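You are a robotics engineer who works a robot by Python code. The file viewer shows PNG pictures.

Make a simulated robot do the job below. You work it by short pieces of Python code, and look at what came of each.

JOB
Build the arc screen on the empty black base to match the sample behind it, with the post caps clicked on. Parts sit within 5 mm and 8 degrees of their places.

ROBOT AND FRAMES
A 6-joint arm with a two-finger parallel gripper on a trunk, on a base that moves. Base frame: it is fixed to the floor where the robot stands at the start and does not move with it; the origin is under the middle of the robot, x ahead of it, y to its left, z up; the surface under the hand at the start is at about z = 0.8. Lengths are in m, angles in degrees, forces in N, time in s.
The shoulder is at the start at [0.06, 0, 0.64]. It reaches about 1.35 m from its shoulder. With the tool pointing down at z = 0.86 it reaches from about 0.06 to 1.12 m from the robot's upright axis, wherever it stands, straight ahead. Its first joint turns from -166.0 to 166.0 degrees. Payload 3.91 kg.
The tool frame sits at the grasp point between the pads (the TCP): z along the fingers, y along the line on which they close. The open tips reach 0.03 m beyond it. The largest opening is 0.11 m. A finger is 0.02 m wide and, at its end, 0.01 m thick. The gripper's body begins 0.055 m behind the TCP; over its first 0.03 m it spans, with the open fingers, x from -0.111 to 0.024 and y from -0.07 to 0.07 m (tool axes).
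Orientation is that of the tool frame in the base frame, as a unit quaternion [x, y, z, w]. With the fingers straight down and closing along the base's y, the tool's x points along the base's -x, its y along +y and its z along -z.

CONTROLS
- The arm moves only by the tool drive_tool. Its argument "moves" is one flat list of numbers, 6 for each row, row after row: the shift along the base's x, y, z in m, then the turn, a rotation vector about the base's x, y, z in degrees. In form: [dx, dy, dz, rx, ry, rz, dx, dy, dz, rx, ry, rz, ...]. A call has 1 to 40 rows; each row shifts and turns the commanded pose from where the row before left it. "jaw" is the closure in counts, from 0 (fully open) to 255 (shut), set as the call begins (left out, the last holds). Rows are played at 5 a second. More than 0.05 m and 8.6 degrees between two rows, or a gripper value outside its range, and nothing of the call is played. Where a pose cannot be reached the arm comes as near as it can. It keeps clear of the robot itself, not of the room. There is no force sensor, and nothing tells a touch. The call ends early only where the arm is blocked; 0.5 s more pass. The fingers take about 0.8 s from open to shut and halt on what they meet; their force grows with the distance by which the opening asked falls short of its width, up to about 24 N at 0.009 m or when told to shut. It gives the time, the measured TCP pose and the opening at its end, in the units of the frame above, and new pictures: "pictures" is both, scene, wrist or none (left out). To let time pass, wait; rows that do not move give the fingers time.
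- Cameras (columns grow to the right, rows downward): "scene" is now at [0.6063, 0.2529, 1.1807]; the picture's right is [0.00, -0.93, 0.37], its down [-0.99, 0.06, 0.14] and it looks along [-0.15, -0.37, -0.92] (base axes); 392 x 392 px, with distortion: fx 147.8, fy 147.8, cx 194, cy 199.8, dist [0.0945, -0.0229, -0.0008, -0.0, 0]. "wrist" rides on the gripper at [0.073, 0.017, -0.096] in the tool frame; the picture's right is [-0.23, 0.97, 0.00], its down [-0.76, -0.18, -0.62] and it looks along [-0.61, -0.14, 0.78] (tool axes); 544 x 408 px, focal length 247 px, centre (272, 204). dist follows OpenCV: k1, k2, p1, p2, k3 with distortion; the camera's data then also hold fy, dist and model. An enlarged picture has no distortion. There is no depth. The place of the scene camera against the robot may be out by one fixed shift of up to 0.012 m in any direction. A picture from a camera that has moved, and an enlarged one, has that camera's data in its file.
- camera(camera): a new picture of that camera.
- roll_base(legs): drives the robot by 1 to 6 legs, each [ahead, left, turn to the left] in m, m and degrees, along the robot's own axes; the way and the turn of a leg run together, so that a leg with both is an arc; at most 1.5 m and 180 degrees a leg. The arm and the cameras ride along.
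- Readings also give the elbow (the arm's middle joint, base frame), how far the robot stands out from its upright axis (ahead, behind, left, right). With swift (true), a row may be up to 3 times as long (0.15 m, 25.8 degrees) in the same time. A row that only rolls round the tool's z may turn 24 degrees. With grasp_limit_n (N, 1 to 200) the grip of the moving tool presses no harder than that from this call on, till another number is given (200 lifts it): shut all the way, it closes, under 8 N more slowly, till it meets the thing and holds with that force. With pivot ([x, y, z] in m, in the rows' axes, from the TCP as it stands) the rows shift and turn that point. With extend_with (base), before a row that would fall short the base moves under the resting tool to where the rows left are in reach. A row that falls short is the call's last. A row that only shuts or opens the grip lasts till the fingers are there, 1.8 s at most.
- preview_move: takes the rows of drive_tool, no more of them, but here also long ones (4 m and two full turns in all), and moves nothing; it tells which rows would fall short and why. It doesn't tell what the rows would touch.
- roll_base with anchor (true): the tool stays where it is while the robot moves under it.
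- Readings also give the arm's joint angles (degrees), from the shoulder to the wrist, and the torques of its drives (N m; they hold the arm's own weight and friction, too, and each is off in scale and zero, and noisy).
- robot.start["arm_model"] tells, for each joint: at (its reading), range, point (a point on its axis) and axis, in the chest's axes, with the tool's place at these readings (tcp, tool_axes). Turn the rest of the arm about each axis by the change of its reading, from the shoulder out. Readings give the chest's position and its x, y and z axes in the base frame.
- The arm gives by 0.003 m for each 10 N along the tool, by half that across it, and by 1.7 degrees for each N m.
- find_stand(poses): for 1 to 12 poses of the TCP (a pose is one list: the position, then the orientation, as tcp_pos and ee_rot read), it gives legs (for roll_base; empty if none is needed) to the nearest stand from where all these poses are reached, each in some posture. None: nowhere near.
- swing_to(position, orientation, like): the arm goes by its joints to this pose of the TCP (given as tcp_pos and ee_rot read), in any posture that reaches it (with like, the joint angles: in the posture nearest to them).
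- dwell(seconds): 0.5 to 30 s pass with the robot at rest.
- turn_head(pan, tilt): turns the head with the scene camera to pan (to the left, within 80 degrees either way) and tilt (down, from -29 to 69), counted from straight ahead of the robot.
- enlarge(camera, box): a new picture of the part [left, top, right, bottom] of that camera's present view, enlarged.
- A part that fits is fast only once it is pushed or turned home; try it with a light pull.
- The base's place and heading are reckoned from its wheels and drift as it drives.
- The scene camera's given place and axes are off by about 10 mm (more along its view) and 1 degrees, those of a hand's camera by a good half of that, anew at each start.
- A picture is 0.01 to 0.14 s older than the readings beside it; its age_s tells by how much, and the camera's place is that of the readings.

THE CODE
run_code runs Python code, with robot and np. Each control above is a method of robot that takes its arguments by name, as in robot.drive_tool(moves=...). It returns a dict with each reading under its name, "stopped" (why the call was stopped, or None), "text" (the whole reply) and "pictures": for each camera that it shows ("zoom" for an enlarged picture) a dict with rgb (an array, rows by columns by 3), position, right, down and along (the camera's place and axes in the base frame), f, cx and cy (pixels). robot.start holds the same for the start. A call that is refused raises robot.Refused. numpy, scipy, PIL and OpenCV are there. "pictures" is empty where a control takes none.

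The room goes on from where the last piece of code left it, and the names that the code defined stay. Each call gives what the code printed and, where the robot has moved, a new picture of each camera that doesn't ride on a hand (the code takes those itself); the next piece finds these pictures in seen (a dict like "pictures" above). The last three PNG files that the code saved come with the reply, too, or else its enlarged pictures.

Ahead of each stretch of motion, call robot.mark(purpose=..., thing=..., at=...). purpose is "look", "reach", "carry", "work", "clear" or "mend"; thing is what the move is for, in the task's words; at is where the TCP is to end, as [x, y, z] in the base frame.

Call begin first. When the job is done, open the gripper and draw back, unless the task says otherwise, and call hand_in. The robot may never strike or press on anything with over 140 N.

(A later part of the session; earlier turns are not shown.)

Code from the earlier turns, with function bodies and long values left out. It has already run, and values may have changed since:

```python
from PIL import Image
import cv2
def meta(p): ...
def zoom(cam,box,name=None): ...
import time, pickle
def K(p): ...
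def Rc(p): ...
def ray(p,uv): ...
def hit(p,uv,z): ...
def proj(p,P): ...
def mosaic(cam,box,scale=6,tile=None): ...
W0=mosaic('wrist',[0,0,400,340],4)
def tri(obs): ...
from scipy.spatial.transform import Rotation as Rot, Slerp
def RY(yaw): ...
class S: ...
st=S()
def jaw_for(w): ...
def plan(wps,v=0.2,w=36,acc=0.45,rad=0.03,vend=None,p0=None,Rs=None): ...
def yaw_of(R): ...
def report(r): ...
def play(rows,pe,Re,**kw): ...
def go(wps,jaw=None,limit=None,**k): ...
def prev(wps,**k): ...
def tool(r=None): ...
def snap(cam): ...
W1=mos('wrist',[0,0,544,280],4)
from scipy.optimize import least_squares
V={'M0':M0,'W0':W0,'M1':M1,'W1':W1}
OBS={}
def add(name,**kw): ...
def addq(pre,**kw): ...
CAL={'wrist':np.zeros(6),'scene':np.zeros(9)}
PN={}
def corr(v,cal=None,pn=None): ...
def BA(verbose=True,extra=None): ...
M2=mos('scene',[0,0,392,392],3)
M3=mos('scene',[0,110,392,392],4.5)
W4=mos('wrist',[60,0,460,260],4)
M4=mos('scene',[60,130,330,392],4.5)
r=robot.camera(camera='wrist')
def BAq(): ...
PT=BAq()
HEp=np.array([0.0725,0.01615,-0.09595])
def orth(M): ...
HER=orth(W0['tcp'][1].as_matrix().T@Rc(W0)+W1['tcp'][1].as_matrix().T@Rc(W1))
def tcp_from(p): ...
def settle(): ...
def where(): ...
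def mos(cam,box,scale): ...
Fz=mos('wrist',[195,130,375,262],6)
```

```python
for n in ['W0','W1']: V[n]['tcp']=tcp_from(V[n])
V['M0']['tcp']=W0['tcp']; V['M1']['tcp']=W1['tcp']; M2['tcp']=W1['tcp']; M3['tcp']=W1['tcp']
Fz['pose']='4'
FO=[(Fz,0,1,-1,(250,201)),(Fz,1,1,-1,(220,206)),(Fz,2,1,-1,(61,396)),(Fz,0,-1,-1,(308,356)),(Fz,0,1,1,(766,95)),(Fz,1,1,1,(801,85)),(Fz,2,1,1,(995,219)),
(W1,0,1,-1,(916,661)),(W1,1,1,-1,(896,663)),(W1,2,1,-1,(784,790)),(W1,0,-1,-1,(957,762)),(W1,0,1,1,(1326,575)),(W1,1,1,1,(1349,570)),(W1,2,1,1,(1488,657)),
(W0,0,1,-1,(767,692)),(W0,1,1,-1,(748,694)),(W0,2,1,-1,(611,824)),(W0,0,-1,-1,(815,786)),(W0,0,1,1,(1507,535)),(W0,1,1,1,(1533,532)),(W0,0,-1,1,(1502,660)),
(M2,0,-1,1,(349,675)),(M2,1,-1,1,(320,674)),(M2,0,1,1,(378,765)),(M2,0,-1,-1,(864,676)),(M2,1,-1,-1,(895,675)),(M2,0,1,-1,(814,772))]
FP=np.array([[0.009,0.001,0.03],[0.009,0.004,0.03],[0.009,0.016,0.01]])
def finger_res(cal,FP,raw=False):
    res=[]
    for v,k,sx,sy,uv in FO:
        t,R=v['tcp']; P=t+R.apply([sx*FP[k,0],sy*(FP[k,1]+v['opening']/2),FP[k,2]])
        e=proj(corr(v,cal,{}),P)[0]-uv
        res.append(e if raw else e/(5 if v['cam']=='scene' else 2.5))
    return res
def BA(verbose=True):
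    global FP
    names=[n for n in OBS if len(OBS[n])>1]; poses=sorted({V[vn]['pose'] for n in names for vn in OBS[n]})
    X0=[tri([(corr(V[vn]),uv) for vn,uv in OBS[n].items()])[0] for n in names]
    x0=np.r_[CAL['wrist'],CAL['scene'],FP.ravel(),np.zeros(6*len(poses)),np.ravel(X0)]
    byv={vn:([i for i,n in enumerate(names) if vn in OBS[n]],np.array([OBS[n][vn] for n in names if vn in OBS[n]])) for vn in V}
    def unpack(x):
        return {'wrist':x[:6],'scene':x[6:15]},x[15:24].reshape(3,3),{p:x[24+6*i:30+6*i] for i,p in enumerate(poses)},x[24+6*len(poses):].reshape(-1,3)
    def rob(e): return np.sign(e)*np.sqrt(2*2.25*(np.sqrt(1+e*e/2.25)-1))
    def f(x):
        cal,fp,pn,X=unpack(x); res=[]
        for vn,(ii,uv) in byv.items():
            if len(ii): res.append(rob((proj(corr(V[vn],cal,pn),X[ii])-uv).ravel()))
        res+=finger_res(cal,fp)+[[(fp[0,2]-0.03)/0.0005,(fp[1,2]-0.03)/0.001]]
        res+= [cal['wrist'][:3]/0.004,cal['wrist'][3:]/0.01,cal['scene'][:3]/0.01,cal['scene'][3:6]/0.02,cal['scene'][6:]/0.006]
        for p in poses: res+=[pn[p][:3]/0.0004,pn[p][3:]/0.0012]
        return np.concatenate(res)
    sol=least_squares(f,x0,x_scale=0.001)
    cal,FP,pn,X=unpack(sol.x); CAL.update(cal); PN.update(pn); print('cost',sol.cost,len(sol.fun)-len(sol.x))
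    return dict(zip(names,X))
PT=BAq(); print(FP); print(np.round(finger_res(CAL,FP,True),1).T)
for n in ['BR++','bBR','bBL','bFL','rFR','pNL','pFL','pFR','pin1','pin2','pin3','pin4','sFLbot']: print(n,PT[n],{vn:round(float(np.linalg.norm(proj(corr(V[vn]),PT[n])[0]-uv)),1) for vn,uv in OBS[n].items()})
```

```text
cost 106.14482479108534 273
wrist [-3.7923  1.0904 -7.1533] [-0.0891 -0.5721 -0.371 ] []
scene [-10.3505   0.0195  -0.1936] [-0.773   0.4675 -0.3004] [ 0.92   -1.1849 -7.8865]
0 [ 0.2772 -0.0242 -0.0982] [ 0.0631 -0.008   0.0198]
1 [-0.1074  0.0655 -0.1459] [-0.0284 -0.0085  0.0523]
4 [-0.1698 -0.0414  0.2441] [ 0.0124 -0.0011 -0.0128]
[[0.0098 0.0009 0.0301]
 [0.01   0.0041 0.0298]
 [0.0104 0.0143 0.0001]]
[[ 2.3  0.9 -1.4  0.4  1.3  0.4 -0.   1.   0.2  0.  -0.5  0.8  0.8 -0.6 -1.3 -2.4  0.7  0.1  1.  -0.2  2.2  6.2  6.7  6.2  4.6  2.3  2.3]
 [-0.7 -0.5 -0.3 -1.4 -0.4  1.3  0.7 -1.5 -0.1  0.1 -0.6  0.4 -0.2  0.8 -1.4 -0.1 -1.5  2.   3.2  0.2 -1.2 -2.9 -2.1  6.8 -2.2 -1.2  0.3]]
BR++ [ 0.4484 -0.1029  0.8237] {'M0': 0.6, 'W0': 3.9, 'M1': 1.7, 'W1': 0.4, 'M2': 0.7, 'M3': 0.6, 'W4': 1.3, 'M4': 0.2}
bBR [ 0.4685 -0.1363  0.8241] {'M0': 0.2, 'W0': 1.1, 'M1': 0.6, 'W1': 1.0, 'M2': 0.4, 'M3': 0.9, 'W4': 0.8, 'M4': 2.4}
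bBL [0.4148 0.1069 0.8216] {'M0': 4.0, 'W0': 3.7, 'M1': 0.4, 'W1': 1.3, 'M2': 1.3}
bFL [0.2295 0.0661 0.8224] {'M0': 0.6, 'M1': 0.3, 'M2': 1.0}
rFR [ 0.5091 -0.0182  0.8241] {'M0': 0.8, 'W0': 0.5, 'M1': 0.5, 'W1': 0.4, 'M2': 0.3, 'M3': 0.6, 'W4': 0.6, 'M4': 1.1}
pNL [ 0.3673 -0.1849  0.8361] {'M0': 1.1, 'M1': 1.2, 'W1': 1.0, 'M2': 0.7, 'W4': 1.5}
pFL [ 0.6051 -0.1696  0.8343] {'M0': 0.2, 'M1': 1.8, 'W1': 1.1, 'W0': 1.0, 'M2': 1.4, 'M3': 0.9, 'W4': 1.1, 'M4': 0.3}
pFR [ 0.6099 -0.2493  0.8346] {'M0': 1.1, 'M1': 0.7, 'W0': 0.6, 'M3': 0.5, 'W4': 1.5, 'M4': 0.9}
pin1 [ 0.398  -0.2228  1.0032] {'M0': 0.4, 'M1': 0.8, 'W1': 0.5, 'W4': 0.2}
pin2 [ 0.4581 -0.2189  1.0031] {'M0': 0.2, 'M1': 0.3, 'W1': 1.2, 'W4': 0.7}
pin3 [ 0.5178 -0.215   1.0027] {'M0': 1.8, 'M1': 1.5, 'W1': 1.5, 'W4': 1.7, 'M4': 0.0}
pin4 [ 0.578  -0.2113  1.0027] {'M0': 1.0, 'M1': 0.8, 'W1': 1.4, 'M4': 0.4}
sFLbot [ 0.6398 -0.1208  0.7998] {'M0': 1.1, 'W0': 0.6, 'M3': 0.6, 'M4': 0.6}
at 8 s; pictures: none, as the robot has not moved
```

```python
src='''
from scipy.ndimage import map_coordinates
def Rm(yaw,rx=0,ry=0):
    a,b,c=np.radians([yaw,ry,rx]); ca,sa,cb,sb,cc,sc_=np.cos(a),np.sin(a),np.cos(b),np.sin(b),np.cos(c),np.sin(c)
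    return np.array([[ca,-sa,0],[sa,ca,0],[0,0,1]])@np.array([[cb,0,sb],[0,1,0],[-sb,0,cb]])@np.array([[1,0,0],[0,cc,-sc_],[0,sc_,cc]])
def rect(x0,x1,y0,y1,z): 
    c=[(x0,y0,z),(x1,y0,z),(x1,y1,z),(x0,y1,z)]; return [(c[i],c[(i+1)%4]) for i in range(4)]
def verts(x0,x1,y0,y1,z0,z1): return [((x,y,z0),(x,y,z1)) for x in(x0,x1) for y in (y0,y1)]
G={}   # all parameters, mm and degrees
OB={}  # name -> (kind, dict of options)
def geom(name,g):
    kind,o=OB[name]; q=lambda k,d=0.: g.get(name+'.'+k,d)
    E=[];B=[]
    if kind=='base':
        a,b,px,py,s=g['base.a']/2,g['base.b']/2,g['base.px']/2,g['base.py']/2,g['base.s']/2
        E+=rect(-a,a,-b,b,0); B.append((-a,a,-b,b,-24,0))
        if name=='base':
            for sx in(1,-1):
                for sy in (1,-1): E+=rect(sx*px-s,sx*px+s,sy*py-s,sy*py+s,0)
    elif kind=='block':
        a,b=q('a')/2,q('b')/2; E+=rect(-a,a,-b,b,0); B.append((-a,a,-b,b,-o['h'],0))
    elif kind=='post':
        w,s,L=g['post.w']/2,g['post.s']/2,g['post.L']
        for sx in(1,-1):
            for sy in(1,-1):
                x0,x1=sorted((sx*s,sx*w)); y0,y1=sorted((sy*s,sy*w))
                E+=rect(x0,x1,y0,y1,0); B.append((x0,x1,y0,y1,-L,0))
                E+=[((sx*w,sy*w,-L),(sx*w,sy*w,0)),((sx*s,sy*w,-L),(sx*s,sy*w,0)),((sx*w,sy*s,-L),(sx*w,sy*s,0))]
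                if o.get('bottom'): E+=[((sx*s,sy*w,-L),(sx*w,sy*w,-L)),((sx*w,sy*s,-L),(sx*w,sy*w,-L))]
        B+=[(-5,5,-5,5,-L,0),(-4.5,4.5,-4.5,4.5,0,14.5)]
    elif kind=='panel':
        L,t,H,c=g['panel.'+o['L']]/2,g['panel.t']/2,g['panel.'+o['H']],g['panel.c']
        for sy in(1,-1):
            E+=[((-L+c,sy*t,0),(L-c,sy*t,0))]+[((sx*L,sy*t,-H+c),(sx*L,sy*t,-c)) for sx in(1,-1)]
            if o.get('bottom'): E+=[((-L+c,sy*t,-H),(L-c,sy*t,-H))]
        B+=[(-L,L,-t,t,-H+c,-c),(-L+c,L-c,-t,t,-H,0)]
    elif kind=='rail':
        L,w,H=g['rail.'+o['L']]/2,g['rail.w'+o['c']]/2,g['rail.h'+o['c']]; tl,tt=g['rail.tl'],g['rail.tt']/2
        E+=rect(-L,L,-w,w,0)+verts(-L,L,-w,w,-H,0); B.append((-L,L,-w,w,-H,0))
        if o.get('bottom'): E+=rect(-L,L,-w,w,-H)
        B+=[(-L-tl,L+tl,-tt,tt,-H+1,-1)]
    elif kind=='cap':
        r,H=g['cap.r'],g['cap.h']; B+=[(-r,r,-r*.55,r*.55,-H,0),(-r*.55,r*.55,-r,r,-H,0),(-r*.83,r*.83,-r*.83,r*.83,-H,0)]
    R=Rm(q('yaw'),q('rx'),q('ry')); c=np.array([q('x'),q('y'),q('z')])/1000
    if o.get('held'): pass
    return np.array(E,float).reshape(-1,2,3)/1000@R.T+c,[(c+R@np.array([b[0]+b[1],b[2]+b[3],b[4]+b[5]])/2000,R,np.array([b[1]-b[0],b[3]-b[2],b[5]-b[4]])/2000) for b in B]
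def hand_boxes(v):
    t,R=v['tcp']; R=R.as_matrix(); o=v['opening']/2*1000; B=[(-40,25.5,-75,75,-90,-53)]
    for s in(1,-1):
        for (y0,y1,z0,z1,x) in((o-1,o+12.5,-1,31,11.5),(o-1,o+20,-60,2,12.5),(o-1,o+25,-60,-45,14)):
            B.append((-x,x,*sorted((s*y0,s*y1)),z0,z1))
    return [(t+R@np.array([b[0]+b[1],b[2]+b[3],b[4]+b[5]])/2000,R,np.array([b[1]-b[0],b[3]-b[2],b[5]-b[4]])/2000) for b in B]
def occluded(C,P,boxes,shrink=0.0003):
    occ=np.zeros(len(P),bool)
    for c,R,h in boxes:
        o=(C-c)@R; d=(P-C)@R; d[np.abs(d)<1e-9]=1e-9; hh=h-shrink
        t1=(-hh-o)/d; t2=(hh-o)/d; tn=np.minimum(t1,t2).max(1); tf=np.maximum(t1,t2).min(1)
        occ|=(tn<tf)&(tn<1)&(tf>0)
    return occ
def vgeom(v,n,g):
    """geometry of n in view v: a view may name the instance (rack, held, placed) that it shows"""
    return geom(n,g)
def vis_edges(v,names,step=6):
    cv=corr(v); C=cv['position']; boxes=hand_boxes(v)
    for n in v['objs']: boxes+=geom(n,G)[1]
    H,W=v['rgb'].shape[:2]; out=[]
    for n in names:
        if n not in v['objs']: continue
        E,_=geom(n,G)
        for ei,(A,B) in enumerate(E):
            zA,zB=(A-C)@cv['along'],(B-C)@cv['along']
            if min(zA,zB)<0.02: continue
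            a,b=proj(cv,[A,B]); l=np.linalg.norm(b-a)
            if l<12: continue
            k=int(min(max(3,l/step),120)); s=np.linspace(min(4/l,.25),1-min(4/l,.25),k); t=s*zA/(s*zA+(1-s)*zB)
            P=A+t[:,None]*(B-A); uv=a+s[:,None]*(b-a)
            ok=(uv[:,0]>24)&(uv[:,0]<W-24)&(uv[:,1]>24)&(uv[:,1]<H-24)
            if ok.sum()<3: continue
            ok&=~occluded(C,P,boxes)
            ok[1:-1]&=ok[:-2]&ok[2:]
            if ok.sum()>=3: out.append((n,ei,a,b,uv[ok]))
    return out
def measure(v,names,r=4,thr=2.0):
    if '_f' not in v: v['_f']=cv2.GaussianBlur(v['rgb'].astype(np.float32),(0,0),0.8)
    im=v['_f']; ve=vis_edges(v,names); out=[]
    for n,ei,a,b,uv in ve:
        tg=(b-a)/np.linalg.norm(b-a); nr=np.array([-tg[1],tg[0]])
        near=99
        for n2,e2,a2,b2,uv2 in ve:
            if (n2,e2)==(n,ei): continue
            t2=(b2-a2)/np.linalg.norm(b2-a2)
            if abs(t2@tg)<0.97: continue
            s=(uv2-a)@tg; s0=(uv-a)@tg; m=(s>s0.min()-3)&(s<s0.max()+3)
            if m.sum()>=2: near=min(near,np.median(np.abs((uv2[m]-a)@nr)))
        if near<3: continue
        rr=min(r,max(1.5,near*0.55))
        d=np.arange(-rr-1.5,rr+1.51,0.5); tt=np.arange(-2,2.1,1)
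        pts=uv[:,None,None,:]+d[None,:,None,None]*nr+tt[None,None,:,None]*tg
        pr=cv2.remap(im,pts[...,0].reshape(len(uv),-1).astype(np.float32),pts[...,1].reshape(len(uv),-1).astype(np.float32),cv2.INTER_CUBIC).reshape(len(uv),len(d),len(tt),3).mean(2)
        gr=pr[:,2:]-pr[:,:-2]; dd=d[1:-1]; gm=np.linalg.norm(gr,axis=2)/np.sqrt(3)
        s=(uv-uv[0])@tg; s=s/max(s[-1],1e-6); best=(-1,0,0); offs=np.arange(-rr,rr+.01,0.5); ii=np.arange(len(uv)); sq=np.sqrt(gm)
        sl=min(2*rr,1+0.03*np.linalg.norm(uv[-1]-uv[0]))
        for o0 in offs:
            for o1 in offs[np.abs(offs-o0)<=sl]:
                j=np.clip(np.round((o0+(o1-o0)*s-dd[0])/0.5).astype(int),0,len(dd)-1)
                sc_=sq[ii,j].mean()*np.exp(-0.15*(o0*o0+o1*o1)/2/rr**2)
                if sc_>best[0]: best=(sc_,o0,o1)
        j=np.clip(np.round((best[1]+(best[2]-best[1])*s-dd[0])/0.5).astype(int),2,len(dd)-3)
        j=j+np.argmax(np.stack([gm[ii,j+k] for k in(-1,0,1)],1),1)-1
        g0,g1,g2=gm[ii,j-1],gm[ii,j],gm[ii,j+1]; ok=(g1>=g0)&(g1>=g2)&(g1>thr)
        if ok.sum()<3 or ok.mean()<0.5: continue
        off=dd[j]+0.5*0.5*(g0-g2)/np.minimum(g0-2*g1+g2,-1e-6)
        m=(uv+off[:,None]*nr)[ok]
        if len(m)>6:
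            grp=np.array_split(np.arange(len(m)),min(4,len(m)//3)); sm=(m-a)@tg; om=(m-a)@nr
            m=np.array([a+np.median(sm[k])*tg+np.median(om[k])*nr for k in grp])
        else: m=m[[0,-1]]*0+np.array([a+((m[k]-a)@tg)*tg+np.median((m-a)@nr)*nr for k in(0,-1)])
        out.append((n,ei,m,min(1,np.median(g1[ok])/6)*min(1,np.sqrt(ok.sum()/12))*np.sqrt(2/len(m))))
    return out
PRI={}
def fit(views,names,free,rs=(6,3,2),cal=False,poses=(),sig=0.5,show=True,prior=None):
    global FP
    prior=dict(PRI,**(prior or {}))
    for r in rs:
        ms={vn:measure(V[vn],names,r) for vn in views}; ms={k:m for k,m in ms.items() if m}
        ne={n:len(geom(n,G)[0]) for n in names}; st0=dict(zip(names,np.r_[0,np.cumsum([ne[n] for n in names])]))
        D={vn:(np.concatenate([[st0[n]+ei]*len(m) for n,ei,m,w in M]).astype(int),np.concatenate([m for n,ei,m,w in M]),np.concatenate([[w]*len(m) for n,ei,m,w in M])) for vn,M in ms.items()}
        nf=len(free); x0=[G.get(k,0.) for k in free]; g0=np.array(x0)
        for p in poses: x0=np.r_[x0,PN.get(p,np.zeros(6))*1000]
        if cal: x0=np.r_[x0,CAL['wrist']*1000,CAL['scene']*1000,FP.ravel()*1000]
        x0=np.array(x0,float); cache={}
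        dep={n:[i for i,k in enumerate(free) if k.split('.')[0] in (n,OB[n][0])] for n in names}
        def unpack(x):
            g=dict(G); g.update(zip(free,x[:nf])); pn=dict(PN); i=nf
            for p in poses: pn[p]=x[i:i+6]/1000; i+=6
            if cal: return g,pn,{'wrist':x[i:i+6]/1000,'scene':x[i+6:i+15]/1000},x[i+15:i+24].reshape(3,3)/1000
            return g,pn,CAL,FP
        def f(x,raw=False):
            g,pn,c,fp=unpack(x); EE=[]
            for n in names:
                key=(n,x[dep[n]].tobytes())
                if key not in cache: cache[key]=geom(n,g)[0]
                EE.append(cache[key])
            E=np.concatenate(EE); res=[]; rw={}
            for vn,(ii,m,w) in D.items():
                v=V[vn]; key=(vn,c[v['cam']].tobytes(),pn.get(v['pose'],np.zeros(1)).tobytes())
                if key not in cache: cache[key]=corr(v,c,pn)
                uv=proj(cache[key],E[ii].reshape(-1,3)).reshape(-1,2,2); t=uv[:,1]-uv[:,0]; t/=np.linalg.norm(t,axis=1)[:,None]; dm=m-uv[:,0]
                e=t[:,0]*dm[:,1]-t[:,1]*dm[:,0]; rw[vn]=e; sg=sig*max(1,r/3); z=e/sg
                res.append(w*np.sign(z)*np.sqrt(4*np.log1p(z*z/4)))
            if raw: return rw
            res.append([(x[i]-prior[k][0])/prior[k][1] if k in prior else (x[i]-g0[i])/20 for i,k in enumerate(free)])
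            for p in poses: res+=[pn[p][:3]/0.0004,pn[p][3:]/0.001]
            if cal:
                key=('f',c['wrist'].tobytes(),c['scene'].tobytes(),fp.tobytes())
                if key not in cache: cache[key]=np.concatenate(finger_res(c,fp))
                res+=[cache[key],[(fp[0,2]-0.03)/0.0005,(fp[1,2]-0.03)/0.001],c['wrist'][:3]/0.004,c['wrist'][3:]/0.01,c['scene'][:3]/0.01,c['scene'][3:6]/0.02,c['scene'][6:]/0.006]
            return np.concatenate(res)
        def jac(x):
            f0=f(x); return np.stack([(f(x+1e-3*e)-f0)/1e-3 for e in np.eye(len(x))],1)
        sol=least_squares(f,x0,jac=jac,max_nfev=12,xtol=1e-6,ftol=1e-5)
        g,pn,c,FP=unpack(sol.x); G.update({k:float(g[k]) for k in free}); PN.update(pn); CAL.update(c)
    rw=f(sol.x,True); sd=np.sqrt(np.diag(np.linalg.pinv(sol.jac.T@sol.jac)))
    if show:
        print(' '.join('%s:%d/%.2f'%(k,len(e),1.48*np.median(np.abs(e))) for k,e in rw.items()))
        last=None; s=''
        for k,e in zip(free,sd):
            a,b=k.split('.')
            if a!=last: s+=('\\n' if last else '')+a+':'; last=a
            s+=' %s=%.2f(%.2f)'%(b,G[k],e)
        print(s)
        for p in poses: print('pose',p,np.round(PN[p][:3]*1000,2),np.round(np.degrees(PN[p][3:]),3))
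        if cal:
            for c in CAL: print(c,CAL[c][:3]*1000,np.degrees(CAL[c][3:6]),CAL[c][6:]*1000)
            i=nf+6*len(poses); print('sd wrist',sd[i:i+3])
    return ms
def overlay(vn,names=None,box=None,scale=1,name='o.png'):
    v=V[vn] if isinstance(vn,str) else vn; im=v['rgb']; H,W=im.shape[:2]; ve=vis_edges(v,names or v['objs'])
    if box is None:
        u=np.concatenate([e[4] for e in ve]); box=[max(0,int(u[:,0].min())-40),max(0,int(u[:,1].min())-40),min(W,int(u[:,0].max())+40),min(H,int(u[:,1].max())+40)]
    im=cv2.resize(im[box[1]:box[3],box[0]:box[2]],None,fx=scale,fy=scale,interpolation=cv2.INTER_CUBIC if scale>=1 else cv2.INTER_AREA).copy()
    for n,ei,a,b,uv in ve:
        for p in uv:
            p=(p-box[:2]+0.5)*scale-0.5; cv2.circle(im,(int(p[0]*16),int(p[1]*16)),14,(0,255,255),-1,cv2.LINE_AA,4)
    if name: Image.fromarray(im).save(name)
    return im
def put(name,kind,o=None,**k):
    OB[name]=(kind,o or {}); G.update({name+'.'+a:float(b) for a,b in k.items()})
def keys(names,ks): return [n+'.'+k for n in names for k in ks.split()]
'''
open('edge.py','w').write(src); exec(src)
def H(vn,uv,z,sc=False):
    uv=np.array(uv,float)
    if vn=='M0': uv=(uv+0.5)*2191/2100-0.5
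    return hit(corr(V[vn]),uv,z)*1000
print('slots',H('M3',[(555,1020),(868,925),(544,873),(835,790),(469,770),(525,637),(782,567),(518,536),(760,474),(456,458),(791,379)],0.824))
print('rack',H('M3',[(459,1126),(969,953),(798,347),(438,452)],0.824))
def T(**kw):
    o=[(corr(V[vn]),(np.array(uv,float)+0.5)*2191/2100-0.5 if vn=='M0' else uv) for vn,uv in kw.items()]; X,e=tri(o); return np.r_[X*1000,max(e)*1000].round(1)
print('g1L',T(M0=(1013,1142),M1=(96,895),M3=(531,1077)),'g1R',T(M0=(1258,1035),M1=(483,789),M3=(865,965)))
print('g3L',T(M0=(858,920),M3=(434,773)),'g3R',T(M0=(1270,787),M1=(465,503),M3=(862,654)))
print('r1L',T(M0=(905,752),M3=(481,621)),'r1R',T(M0=(1215,670),M1=(295,317),M3=(768,546)))
print('grL',T(M0=(710,417),M3=(406,413)),'grR',T(M0=(1227,352),M3=(778,331)))
print('post4 top',T(M4=(563,405),M1=(1206,606)),T(M4=(703,405),M1=(1256,608)),T(M4=(562,550),M1=(1203,680)))
print('blkL',T(M1=(661,294),M4=(306,199),M3=(995,446)),T(M1=(689,292),M3=(1016,440)),T(M1=(717,675),M4=(279,548),M3=(1085,783)),T(M1=(743,671),M4=(313,545),M3=(1111,777)))
print('YL',H('M0',[(97,376),(134,366),(401,920),(441,905)],0.816)); print('YS1',H('M0',[(151,918),(205,906),(292,1229),(340,1208)],0.816))
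print('KS1',H('M0',[(593,735),(629,727),(682,1021),(713,1013)],0.816)); print('KS2',H('M0',[(447,1286),(485,1266),(617,1484),(646,1464)],0.816))
print('YS2',H('M4',[(795,513),(803,547),(1047,472),(1057,503)],0.816))
```

```text
slots [[482.8553 152.6015 824.    ]
 [517.3935  24.6863 824.    ]
 [532.2157 166.7666 824.    ]
 [567.0916  39.6533 824.    ]
 [570.6051 209.0329 824.    ]
 [628.9485 195.1969 824.    ]
 [666.8679  68.9083 824.    ]
 [678.9078 209.279  824.    ]
 [716.8504  83.5061 824.    ]
 [720.9798 252.6879 824.    ]
 [775.4055  68.9323 824.    ]]
rack [[450.3586 183.8008 824.    ]
 [508.9039 -18.0456 824.    ]
 [796.8203  65.6532 824.    ]
 [724.1647 263.5385 824.    ]]
g1L [481.4 147.  863.2   0.4] g1R [515.6  28.5 861.6   1.7]
g3L [573.1 206.4 861.7   0. ] g3R [624.1  29.6 862.2   0.4]
r1L [631.3 192.4 880.    0. ] r1R [666.1  72.7 882.4   0.4]
grL [723.7 248.7 882.6   0.1] grR [774.1  73.9 883.4   0.2]
post4 top [ 588.8 -198.8  994.2    0. ] [ 590.3 -222.4  994.6    0.1] [ 565.3 -200.4  995.1    0.4]
blkL [741.8 -51.6 811.3   0.3] [747.4 -65.3 807.9   0.2] [571.9 -79.8 811.9   0.8] [574.5 -93.4 811.3   0.3]
YL [[733.1032 411.6435 816.    ]
 [737.344  403.0544 816.    ]
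 [573.5652 354.5297 816.    ]
 [578.3961 342.5056 816.    ]]
YS1 [[576.4952 419.5155 816.    ]
 [579.8906 405.9519 816.    ]
 [467.4037 396.1223 816.    ]
 [472.7307 382.0815 816.    ]]
KS1 [[638.2012 291.0369 816.    ]
 [641.5646 279.111  816.    ]
 [530.8181 267.659  816.    ]
 [533.1261 256.2055 816.    ]]
KS2 [[436.9818 353.6173 816.    ]
 [442.45   341.0878 816.    ]
 [337.9146 303.5286 816.    ]
 [343.7136 292.2746 816.    ]]
YS2 [[ 599.4643 -292.2507  816.    ]
 [ 586.2101 -294.5605  816.    ]
 [ 623.2865 -401.4225  816.    ]
 [ 610.4794 -402.6981  816.    ]]
at 8 s; pictures: none, as the robot has not moved
```

```python
G.update({'base.a':190,'base.b':250,'base.px':140,'base.py':200,'base.s':25,'post.w':24,'post.s':6,'post.L':189,'panel.S':129,'panel.L':189,'panel.t':4.5,'panel.hg':57,'panel.hc':78,'panel.c':3,
 'rail.S':113,'rail.L':173,'rail.wk':13.5,'rail.wy':14,'rail.hk':12,'rail.hy':16,'rail.tl':8,'rail.tt':4.5,'cap.r':15,'cap.h':20})
c=np.mean([PT[k] for k in ['bBL','bBR','bFL','bFR']],0)*1000
put('base','base',x=c[0],y=c[1],z=823.5,yaw=12.4)
put('prack','block',{'h':35},x=489.5,y=-217.1,z=835,yaw=3.7,a=238,b=80)
put('rack','block',{'h':24},x=623.2,y=124.6,z=824,yaw=16.2,a=299,b=210)
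for i in range(4):
    p=PT['pin%d'%(i+1)]*1000; put('p%d'%(i+1),'post',x=p[0],y=p[1],z=992,yaw=3.7)
for i,(n,L,h) in enumerate([('g1','S','hg'),('g2','S','hg'),('g3','L','hg'),('r1','S','hc'),('r2','S','hc'),('gr','L','hc')]):
    lx=-130+52*i; put(n,'panel',{'L':L,'H':h},x=623.2+.9603*lx,y=124.6+.279*lx,z=862.5 if h=='hg' else 883,yaw=106.2)
def rail_from(n,L,c,a,b):
    a,b=np.array(a),np.array(b); put(n,'rail',{'L':L,'c':c},x=(a+b)[0]/2,y=(a+b)[1]/2,z=800+G['rail.h'+c],yaw=np.degrees(np.arctan2(*(a-b)[::-1])))
def railM0(n,L,c,uv,vn='M0'):
    P=H(vn,uv,0.8+G['rail.h'+c]/1000)[:,:2]; rail_from(n,L,c,P[:2].mean(0),P[2:].mean(0))
railM0('YL','L','y',[(97,376),(134,366),(401,920),(441,905)]); railM0('YS1','S','y',[(151,918),(205,906),(292,1229),(340,1208)])
railM0('KS1','S','k',[(593,735),(629,727),(682,1021),(713,1013)]); railM0('KS2','S','k',[(447,1286),(485,1266),(617,1484),(646,1464)])
railM0('YS2','S','y',[(795,513),(803,547),(1047,472),(1057,503)],'M4'); rail_from('KL','L','k',(743.5,-58.6),(573.2,-86.6))
POSTS=['p1','p2','p3','p4']; PANELS=['g1','g2','g3','r1','r2','gr']; RAILS=['YL','YS1','YS2','KL','KS1','KS2']
ALL=['base','prack','rack']+POSTS+PANELS+RAILS
for v in V.values(): v['objs']=list(ALL)
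VS=list(V)
t0=time.time()
ms=fit(VS,['base','prack','rack']+POSTS,keys(['base'],'x y z yaw a b px py s')+keys(['prack','rack'],'x y z yaw a b')+keys(POSTS,'x y z yaw rx ry')+['post.w','post.s'],rs=(8,4,2),cal=True,poses=['0','1','4'])
print(time.time()-t0)
```

```text
M0:248/0.48 W0:90/0.49 M1:227/0.35 W1:243/0.36 M2:156/0.36 M3:101/0.40 W4:147/0.49 M4:138/0.74
base: x=349.32(0.38) y=-34.87(0.31) z=823.85(0.66) yaw=12.36(0.04) a=188.99(0.26) b=249.12(0.29) px=139.73(0.21) py=199.49(0.23) s=24.89(0.06)
prack: x=488.14(0.38) y=-216.72(0.42) z=834.69(0.66) yaw=3.76(0.06) a=239.27(0.29) b=79.79(0.14)
rack: x=623.37(0.41) y=124.73(0.32) z=824.44(0.68) yaw=16.21(0.05) a=299.41(0.41) b=209.64(0.28)
p1: x=398.38(0.33) y=-222.47(0.38) z=994.47(0.58) yaw=3.77(0.17) rx=0.05(0.07) ry=-0.12(0.06)
p2: x=458.21(0.33) y=-218.59(0.38) z=994.38(0.58) yaw=3.72(0.16) rx=0.08(0.07) ry=-0.06(0.05)
p3: x=517.99(0.34) y=-214.58(0.38) z=994.36(0.58) yaw=3.80(0.09) rx=-0.09(0.06) ry=-0.01(0.04)
p4: x=577.87(0.36) y=-210.78(0.38) z=994.26(0.59) yaw=3.89(0.14) rx=-0.09(0.07) ry=0.01(0.05)
post: w=23.55(0.03) s=5.27(0.03)
pose 0 [0.3  0.07 0.01] [ 0.077 -0.042  0.006]
pose 1 [ 0.09 -0.   -0.2 ] [ 0.044 -0.028  0.007]
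pose 4 [-0.05  0.21  0.28] [ 0.011 -0.009  0.048]
wrist [-3.774   1.3576 -7.0021] [-0.0248 -0.567  -0.3439] []
scene [-10.3203   0.1452  -0.1519] [-0.8018  0.4614 -0.3138] [ 0.8431 -1.2548 -7.8206]
sd wrist [0.1121 0.3191 0.467 ]
40.74657702445984
at 8 s; pictures: none, as the robot has not moved
```

```python
for n in PANELS:
    lx=-130+52*PANELS.index(n); G[n+'.x']=G['rack.x']+.9603*lx; G[n+'.y']=G['rack.y']+.279*lx
ms=fit(VS,PANELS,keys(PANELS,'x y z yaw rx')+['panel.S','panel.L','panel.t'],rs=(6,4,2))
ms=fit(VS,RAILS,keys(RAILS,'x y z yaw')+keys(['rail'],'S L wk wy hk hy'),rs=(6,4,2))
overlay('M3',box=[0,280,1649,1204],scale=1).shape
```

```text
M0:76/0.34 W0:75/1.65 M1:47/0.37 W1:61/0.57 M2:28/0.68 M3:57/1.20 W4:6/2.81 M4:11/0.30
g1: x=498.66(0.06) y=88.33(0.13) z=863.81(0.16) yaw=106.26(0.06) rx=-0.07(0.32)
g2: x=548.65(0.06) y=102.64(0.13) z=863.46(0.19) yaw=106.29(0.06) rx=0.36(0.33)
g3: x=598.68(0.07) y=117.00(0.13) z=863.33(0.20) yaw=106.41(0.05) rx=1.09(0.38)
r1: x=648.91(0.21) y=131.47(0.18) z=882.77(0.44) yaw=106.76(0.13) rx=-0.62(0.37)
r2: x=698.81(0.10) y=146.44(0.13) z=883.12(0.19) yaw=106.30(0.07) rx=0.17(0.24)
gr: x=748.72(0.16) y=161.24(0.08) z=883.32(0.38) yaw=106.21(0.05) rx=0.35(0.34)
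panel: S=127.88(0.15) L=188.00(0.13) t=3.93(0.04)
M0:78/0.65 W0:40/0.80 M1:14/1.02 W1:77/0.80 M2:41/0.46 M3:74/0.85 W4:8/0.67 M4:20/0.51
YL: x=655.56(0.13) y=377.92(0.13) z=813.60(0.22) yaw=19.80(0.06)
YS1: x=522.53(0.08) y=402.30(0.11) z=813.59(0.18) yaw=12.86(0.09)
YS2: x=605.51(0.09) y=-347.40(0.20) z=814.04(0.22) yaw=102.64(0.13)
KL: x=658.28(0.13) y=-71.68(0.07) z=813.20(0.13) yaw=9.58(0.07)
KS1: x=585.59(0.11) y=273.02(0.09) z=814.01(0.20) yaw=12.24(0.11)
KS2: x=387.94(0.12) y=323.69(0.14) z=813.25(0.24) yaw=26.78(0.12)
rail: S=113.10(0.12) L=172.54(0.19) wk=13.38(0.08) wy=13.44(0.07) hk=12.00(20.00) hy=16.00(20.00)
at 8 s; pictures: o.png
```

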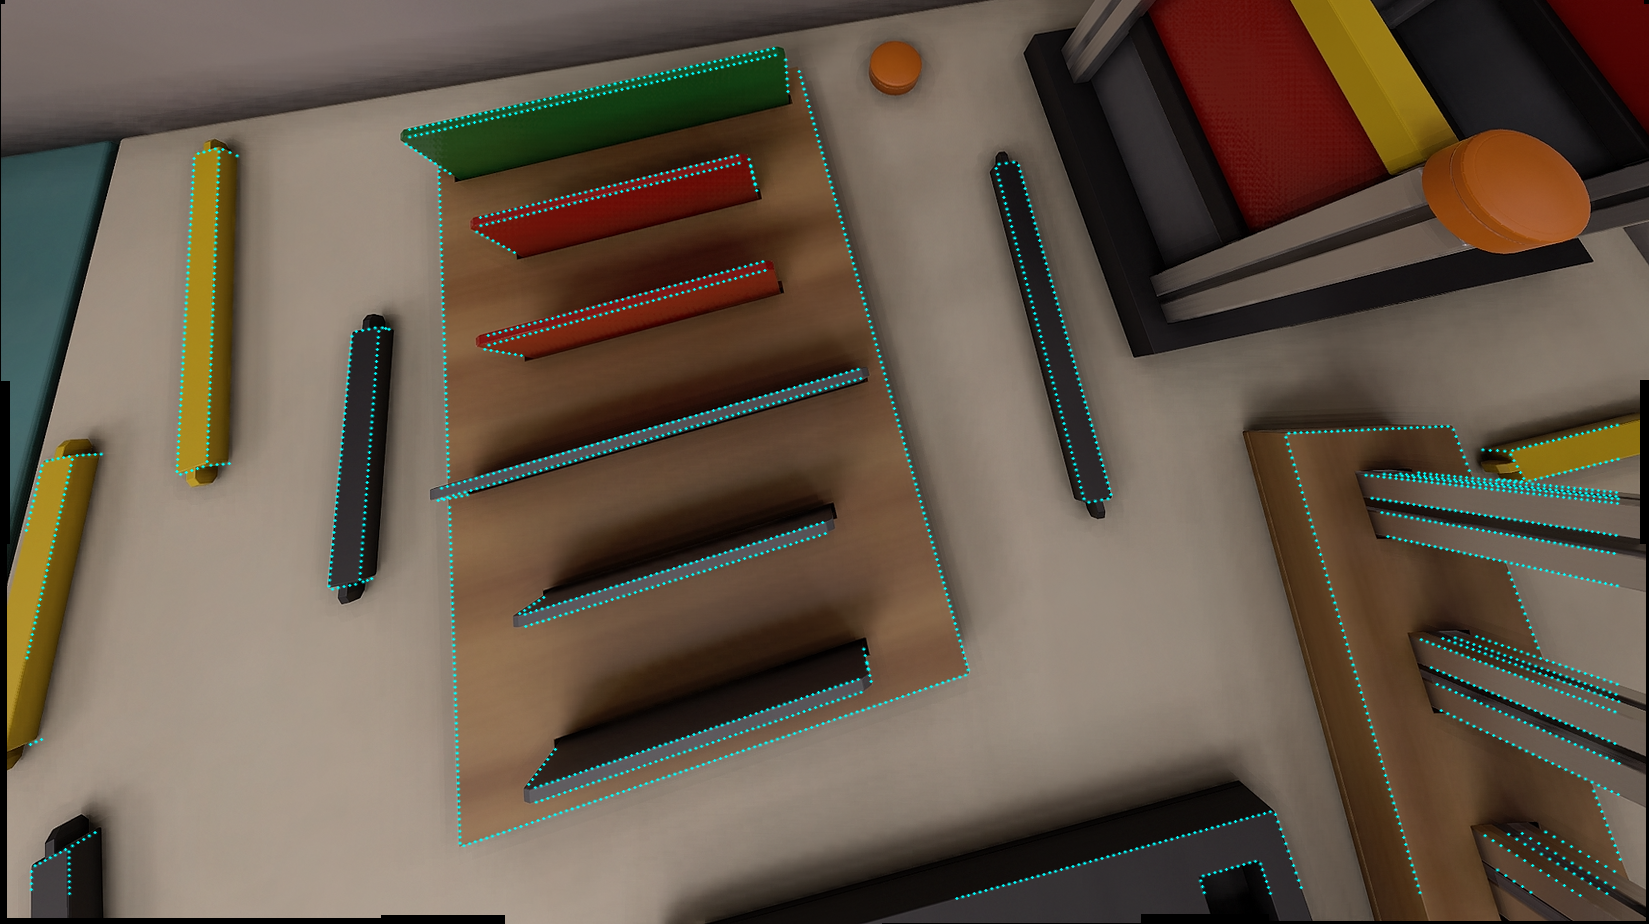

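```python
G['rail.hk']=G['rail.hy']=13.6
M5=mos('scene',[100,10,375,235],4.5); M5['pose']='4'; V['M5']=M5; M5['objs']=list(ALL); Image.fromarray(M5['rgb']).save('a.png'); print(M5['rgb'].shape)
```

```text
(957, 1181, 3)
at 8 s; pictures: a.png
```

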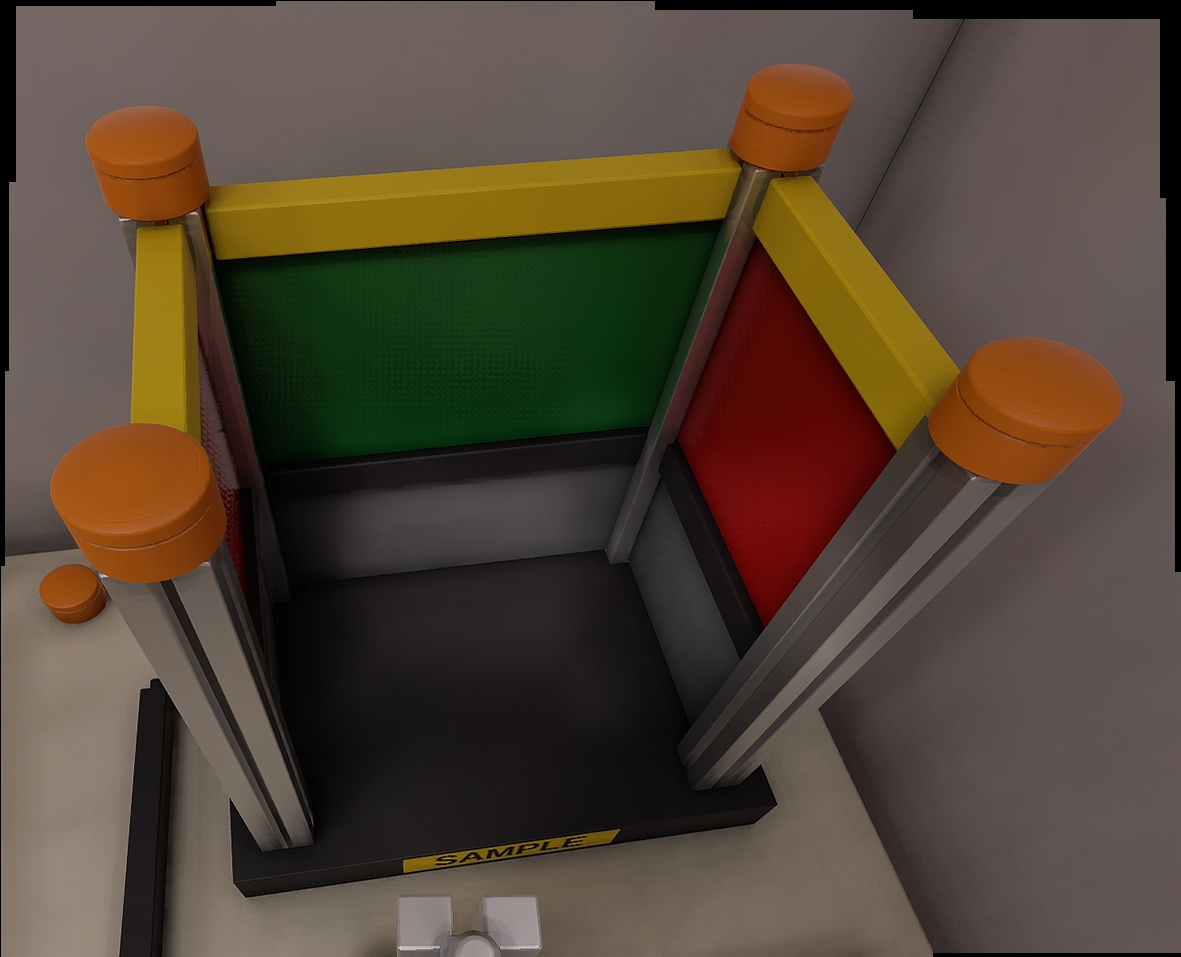

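```python
a,b=H('M5',[(232,880),(777,803)],0.824); print(a,b,np.linalg.norm(a-b)); yw=np.degrees(np.arctan2(*(a-b)[1::-1]))-90
c=(a+b)/2+Rm(yw)@[94.7,0,0]; put('sb','base',x=c[0],y=c[1],z=824,yaw=yw); print(c,yw)
def loc(n,lx,ly): return np.array([G[n+'.x'],G[n+'.y']])+Rm(G[n+'.yaw'])[:2,:2]@[lx,ly]
SOCK={'BL':(70,100),'BR':(70,-100),'FL':(-70,100),'FR':(-70,-100)}; BAY={'B':(70,0,90,'L'),'L':(0,100,0,'S'),'R':(0,-100,0,'S')}
SAMP=['sb']
for k,(lx,ly) in SOCK.items(): p=loc('sb',lx,ly); put('s'+k,'post',x=p[0],y=p[1],z=994.4,yaw=yw); SAMP.append('s'+k)
def plane_hit(vn,uv,P0,n):
    v=corr(V[vn]); d=ray(v,uv); t=((P0-v['position'])@n)/(d@n); return (v['position']+d*t[:,None])*1000
n=Rm(yw)[:,0]; P0=np.r_[loc('sb',63,0),0]/1000
print('back rails z',plane_hit('M5',[(470,189),(470,240),(460,453),(460,481)],P0,n)[:,2])
for k,(lx,ly,dy,L) in BAY.items():
    p=loc('sb',lx,ly)
    for c_,z in(('k',897),('y',991)): put('s'+c_+k,'rail',{'L':L,'c':c_,'bottom':1},x=p[0],y=p[1],z=z,yaw=yw+dy); SAMP.append('s'+c_+k)
    for c_,z in(('g',883),('c',977)): put('s'+c_+k,'panel',{'L':L,'H':'h'+c_},x=p[0],y=p[1],z=z,yaw=yw+dy); SAMP.append('s'+c_+k)
print('caps',T(M0=(925,1355),M1=(132,1150),M2=(393,485)),T(M0=(912,1496),M1=(135,1305),M2=(398,559)),T(M0=(748,1574),M2=(316,569)),T(M0=(1265,382),M1=(521,77),M3=(896,343),M4=(235,91),W1=(1167,917)))
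print('sample caps',T(M5=(131,475),M3=(1520,463),M1=(1122,252)),T(M5=(143,135),M3=(1278,92)),T(M5=(1040,385),M1=(1548,283)))
print('table back',H('M3',[(122,419),(1100,263)],0.8),'right',H('M4',[(984,215),(1165,598)],0.8),H('M1',[(1197,470),(1216,1037)],0.8),'front',H('M1',[(490,1387),(1216,1037)],0.8))
print('wall corner',T(M5=(862,230),M1=(1505,120)) if 0 else H('M5',[(862,230),(963,22)],0.9))
```

```text
[ 640.1178 -119.5274  824.    ] [ 693.216  -363.6276  824.    ] 249.80850149722656
[ 759.2029 -221.4485  824.    ] 12.272143181870064
back rails z [991.6714 977.9652 897.5097 882.7194]
caps [358.7 171.7 810.2   1.4] [284.6 178.6 808.4   1.4] [270.8 255.  809.    0.5] [808.4   5.2 810.6   1.9]
sample caps [ 669.5 -138.2 1006.6    0.4] [ 807.3 -108.4 1006.3    0.1] [ 709.1 -331.  1008.9    0.1]
table back [[ 747.5729  474.2335  800.    ]
 [ 881.0943 -137.4679  800.    ]] right [[ 763.2045 -409.1064  800.    ]
 [ 577.1226 -449.9695  800.    ]] [[ 728.9963 -416.3811  800.    ]
 [ 300.7267 -510.5632  800.    ]] front [[ 179.074    43.6256  800.    ]
 [ 300.7267 -510.5632  800.    ]]
wall corner [[1010.0676 -422.7042  900.    ]
 [1289.3211 -553.621   900.    ]]
at 8 s; pictures: none, as the robot has not moved
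```

```python
for v in V.values(): v['objs']=ALL+SAMP
ALL2=ALL+SAMP
ms=fit(['M0','M1','M3','M4','M5','W0','W1'],['sb','sBL','sBR','sFL','sFR'],keys(['sb'],'x y yaw')+keys(['sBL','sBR','sFL','sFR'],'x y'),rs=(6,3))
ms=fit(['M0','M1','M3','M4','M5','W0'],[n for n in SAMP if OB[n][0]=='rail'],keys([n for n in SAMP if OB[n][0]=='rail'],'z'),rs=(6,3))
def line_az(vn,uv):
    v=corr(V[vn]); d=ray(v,uv); return v['position'][:2],d[:,:2]/np.linalg.norm(d[:,:2],axis=1)[:,None]
for vn,uv in (('M5',[(862,230),(963,22)]),('M3',[(1600,55),(1640,25)]),('W0',[(210,1355),(290,1240)])): print(vn,line_az(vn,uv))
def crop(vn,box,s=1,gain=1):
    im=V[vn]['rgb'][box[1]:box[3],box[0]:box[2]]; im=cv2.resize(im,None,fx=s,fy=s,interpolation=cv2.INTER_CUBIC).astype(float)
    if gain!=1: im=(im-im.mean((0,1)))*gain+128
    return np.clip(im,0,255).astype(np.uint8)
Image.fromarray(np.hstack([crop('M3',[1549,0,1649,100],4,5),crop('W0',[160,1200,320,1360],2.5,4),crop('M0',[2091,80,2191,180],4,5)])).save('a.png')
v=corr(W0); t,R=W0['tcp']
for uv in [(138*2,670*2),(1084*2,573*2),(211*2,555*2),(968*2,447*2),(1030*2,597*2),(158*2,686*2)]:
    d=R.inv().apply(ray(v,uv)[0]); c=R.inv().apply(v['position']-t); print(uv,'z=-55',(c+d*(-0.055-c[2])/d[2])*1000,'x=24',(c+d*(0.024-c[0])/d[0])*1000)
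```

```text
M0:67/0.48 M1:92/0.55 M3:58/0.88 M4:76/0.53 M5:90/0.49 W0:52/0.52 W1:46/0.44
sb: x=757.77(0.09) y=-221.76(0.14) yaw=12.19(0.07)
sBL: x=805.84(0.08) y=-108.98(0.08)
sBR: x=848.05(0.11) y=-303.83(0.11)
sFL: x=668.79(0.04) y=-138.81(0.03)
sFR: x=711.56(0.09) y=-333.66(0.10)
M0:40/0.69 M1:58/0.97 M3:58/0.95 M4:16/0.55 M5:75/1.29 W0:42/1.44
skB: z=897.36(0.12)
syB: z=991.31(0.07)
skL: z=897.68(0.08)
syL: z=991.60(0.05)
skR: z=898.08(0.13)
syR: z=991.64(0.05)
M5 (array([ 0.5577, -0.2024]), array([[ 0.8991, -0.4378],
       [ 0.9015, -0.4327]]))
M3 (array([0.6076, 0.0519]), array([[ 0.6161, -0.7877],
       [ 0.6148, -0.7887]]))
W0 (array([0.4373, 0.3104]), array([[ 0.5934, -0.8049],
       [ 0.5947, -0.804 ]]))
(276, 1340) z=-55 [-11.4348 -97.9955 -55.    ] x=24 [ 24.     -53.1254 -74.0737]
(2168, 1146) z=-55 [-13.165   82.2273 -55.    ] x=24 [ 24.      53.5478 -74.6183]
(422, 1110) z=-55 [ 21.9386 -55.5981 -55.    ] x=24 [ 24.     -52.993  -56.7903]
(1936, 894) z=-55 [ 21.5008  55.8982 -55.    ] x=24 [ 24.      53.9504 -57.1531]
(2060, 1194) z=-55 [-19.2792  76.3648 -55.    ] x=24 [ 24.     47.756 -76.385]
(316, 1372) z=-55 [-19.3246 -99.4073 -55.    ] x=24 [ 24.     -48.4316 -76.3973]
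at 8 s; pictures: a.png
```

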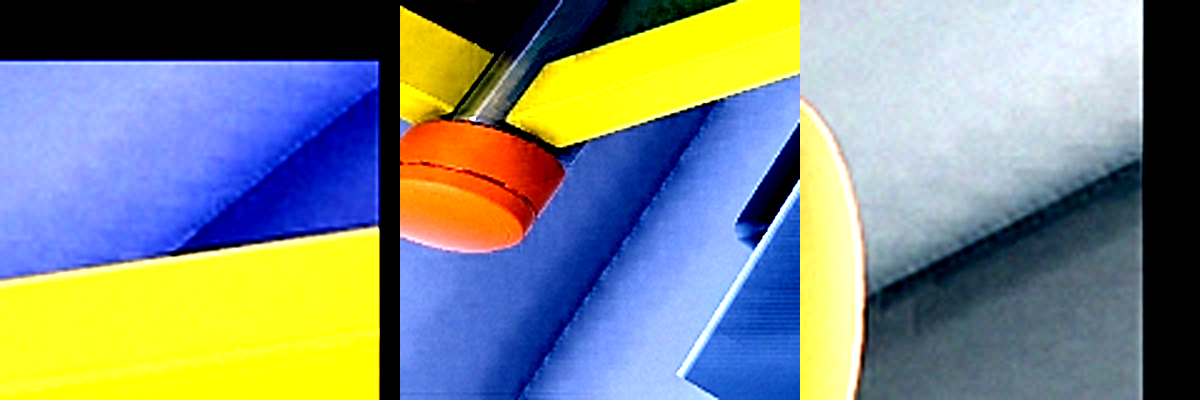

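```python
robot.mark(purpose='reach',thing='first post (head swung clear of the posts)',at=[0.398,-0.2225,0.995])
for pan,tilt in((-45,-10),(-79,0)):
    r=robot.turn_head(pan=pan,tilt=tilt); st.last=r; report(r); print(r['stands out'],r['head pan, tilt'],r.get('cut short'))
    p=r['pictures']['scene']; t,R=where(); print(R.inv().apply(p['position']-t),R.inv().apply(p['along']),R.inv().apply(p['down']))
    Rp=Rc(p); print('dirs in head frame (right,down,along): ahead',Rp.T@[1,0,0],'right',Rp.T@[0,-1,0]); piv=t+R.apply([-0.085,0,-0.13]); print('support',r['stands out'][0]+0.0016-piv[0],r['stands out'][3]-0.0019+piv[1])
```

```text
t 10.0 tcp [ 0.4002 -0.2221  1.0767] err mm [-1.8 -3.1  1.7] yaw 3.55 rot err [ 0.23  0.01 -0.05] open 0.05 stop None
[0.546, 0.305, 0.305, 0.305] [-45.0, -9.9] None
settled [ 0.4011 -0.2196  1.076 ] err mm [-0.9 -0.6  1. ] yaw 3.42 rot err [ 0.25 -0.25 -0.18]
[-0.1299 -0.0797 -0.0512] [-0.1713 -0.6972  0.6961] [ 0.9852 -0.1231  0.1193]
dirs in head frame (right,down,along): ahead [ 0.0415 -0.9756  0.2157] right [0.7079 0.1811 0.6827]
support 0.062269356088155425 0.08802134513681711
t 11.4 tcp [ 0.4002 -0.2221  1.0767] err mm [-1.8 -3.1  1.7] yaw 3.55 rot err [ 0.23  0.01 -0.05] open 0.05 stop None
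[0.533, 0.305, 0.305, 0.307] [-78.9, -0.1] None
settled [ 0.4011 -0.2196  1.076 ] err mm [-0.9 -0.6  1. ] yaw 3.42 rot err [ 0.25 -0.26 -0.18]
[-0.1105 -0.1159 -0.1073] [-0.0022 -0.9816  0.191 ] [ 1.     -0.0027 -0.0023]
dirs in head frame (right,down,along): ahead [ 0.0097 -0.9981  0.0616] right [0.1948 0.0623 0.9789]
support 0.04927200942625043 0.09002238269522914
at 11 s; pictures: scene
```

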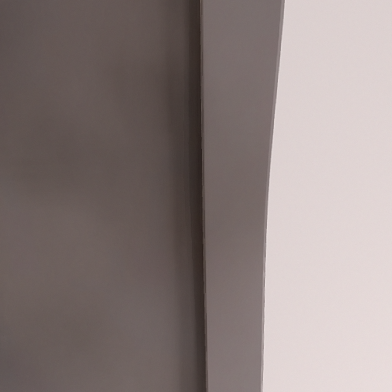

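```python
def P3(n): return np.array([G[n+'.x'],G[n+'.y'],G[n+'.z']])/1000
vc=[10]
def look(box=(150,0,420,270),scale=4,objs=None,tag=None):
    v=mos('wrist',list(box),scale); vc[0]+=1; n='W%d'%vc[0]; v['pose']=str(vc[0]); v['objs']=list(objs or CUR); V[n]=v; return n
def true_tcp(vn):
    v=V[vn]; t,R=v['tcp']; q=PN.get(v['pose'],np.zeros(6)); return t+q[:3],Rot.from_rotvec(q[3:])*R
def cmp(vn):
    t,R=true_tcp(vn); print(vn,'true',np.round(t*1000,1),'err',np.round((t-st.p)*1000,1),'yaw %.2f'%yaw_of(R),'rot err',np.round((R*st.R.inv()).as_rotvec(degrees=True),2),'tilt',np.round((R*RY(yaw_of(R)).inv()).as_rotvec(degrees=True)[:2],2)); return t,R
CUR=list(ALL2)
tgt=P3('p1')+[0.0005,0.0003,-0.013]
robot.mark(purpose='reach',thing='first post',at=list(map(float,tgt)))
r=go([(tgt+[0,0,0.05],RY(3.85)),(tgt,RY(3.85),0.1)],v=0.12)
where(); vn=look()
fit([vn],['base','prack']+POSTS,[],rs=(5,2),poses=[V[vn]['pose']]); cmp(vn)
_=overlay(vn,scale=0.8)
```

```text
t 13.0 tcp [ 0.3975 -0.2239  0.9808] err mm [-1.4 -1.7 -0.7] yaw 4.01 rot err [0.11 0.   0.16] open 0.05 stop None
settled [ 0.3961 -0.2233  0.9821] err mm [-2.8 -1.1  0.6] yaw 3.96 rot err [ 0.21 -0.01  0.11]
W11:31/0.65

pose 11 [-0.36  0.38  0.1 ] [ 0.    -0.025 -0.004]
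W11 true [ 395.7 -222.9  982.2] err [-3.2 -0.7  0.7] yaw 3.96 rot err [ 0.21 -0.03  0.11] tilt [ 0.21 -0.03]
at 13 s; pictures: scene, o.png
```

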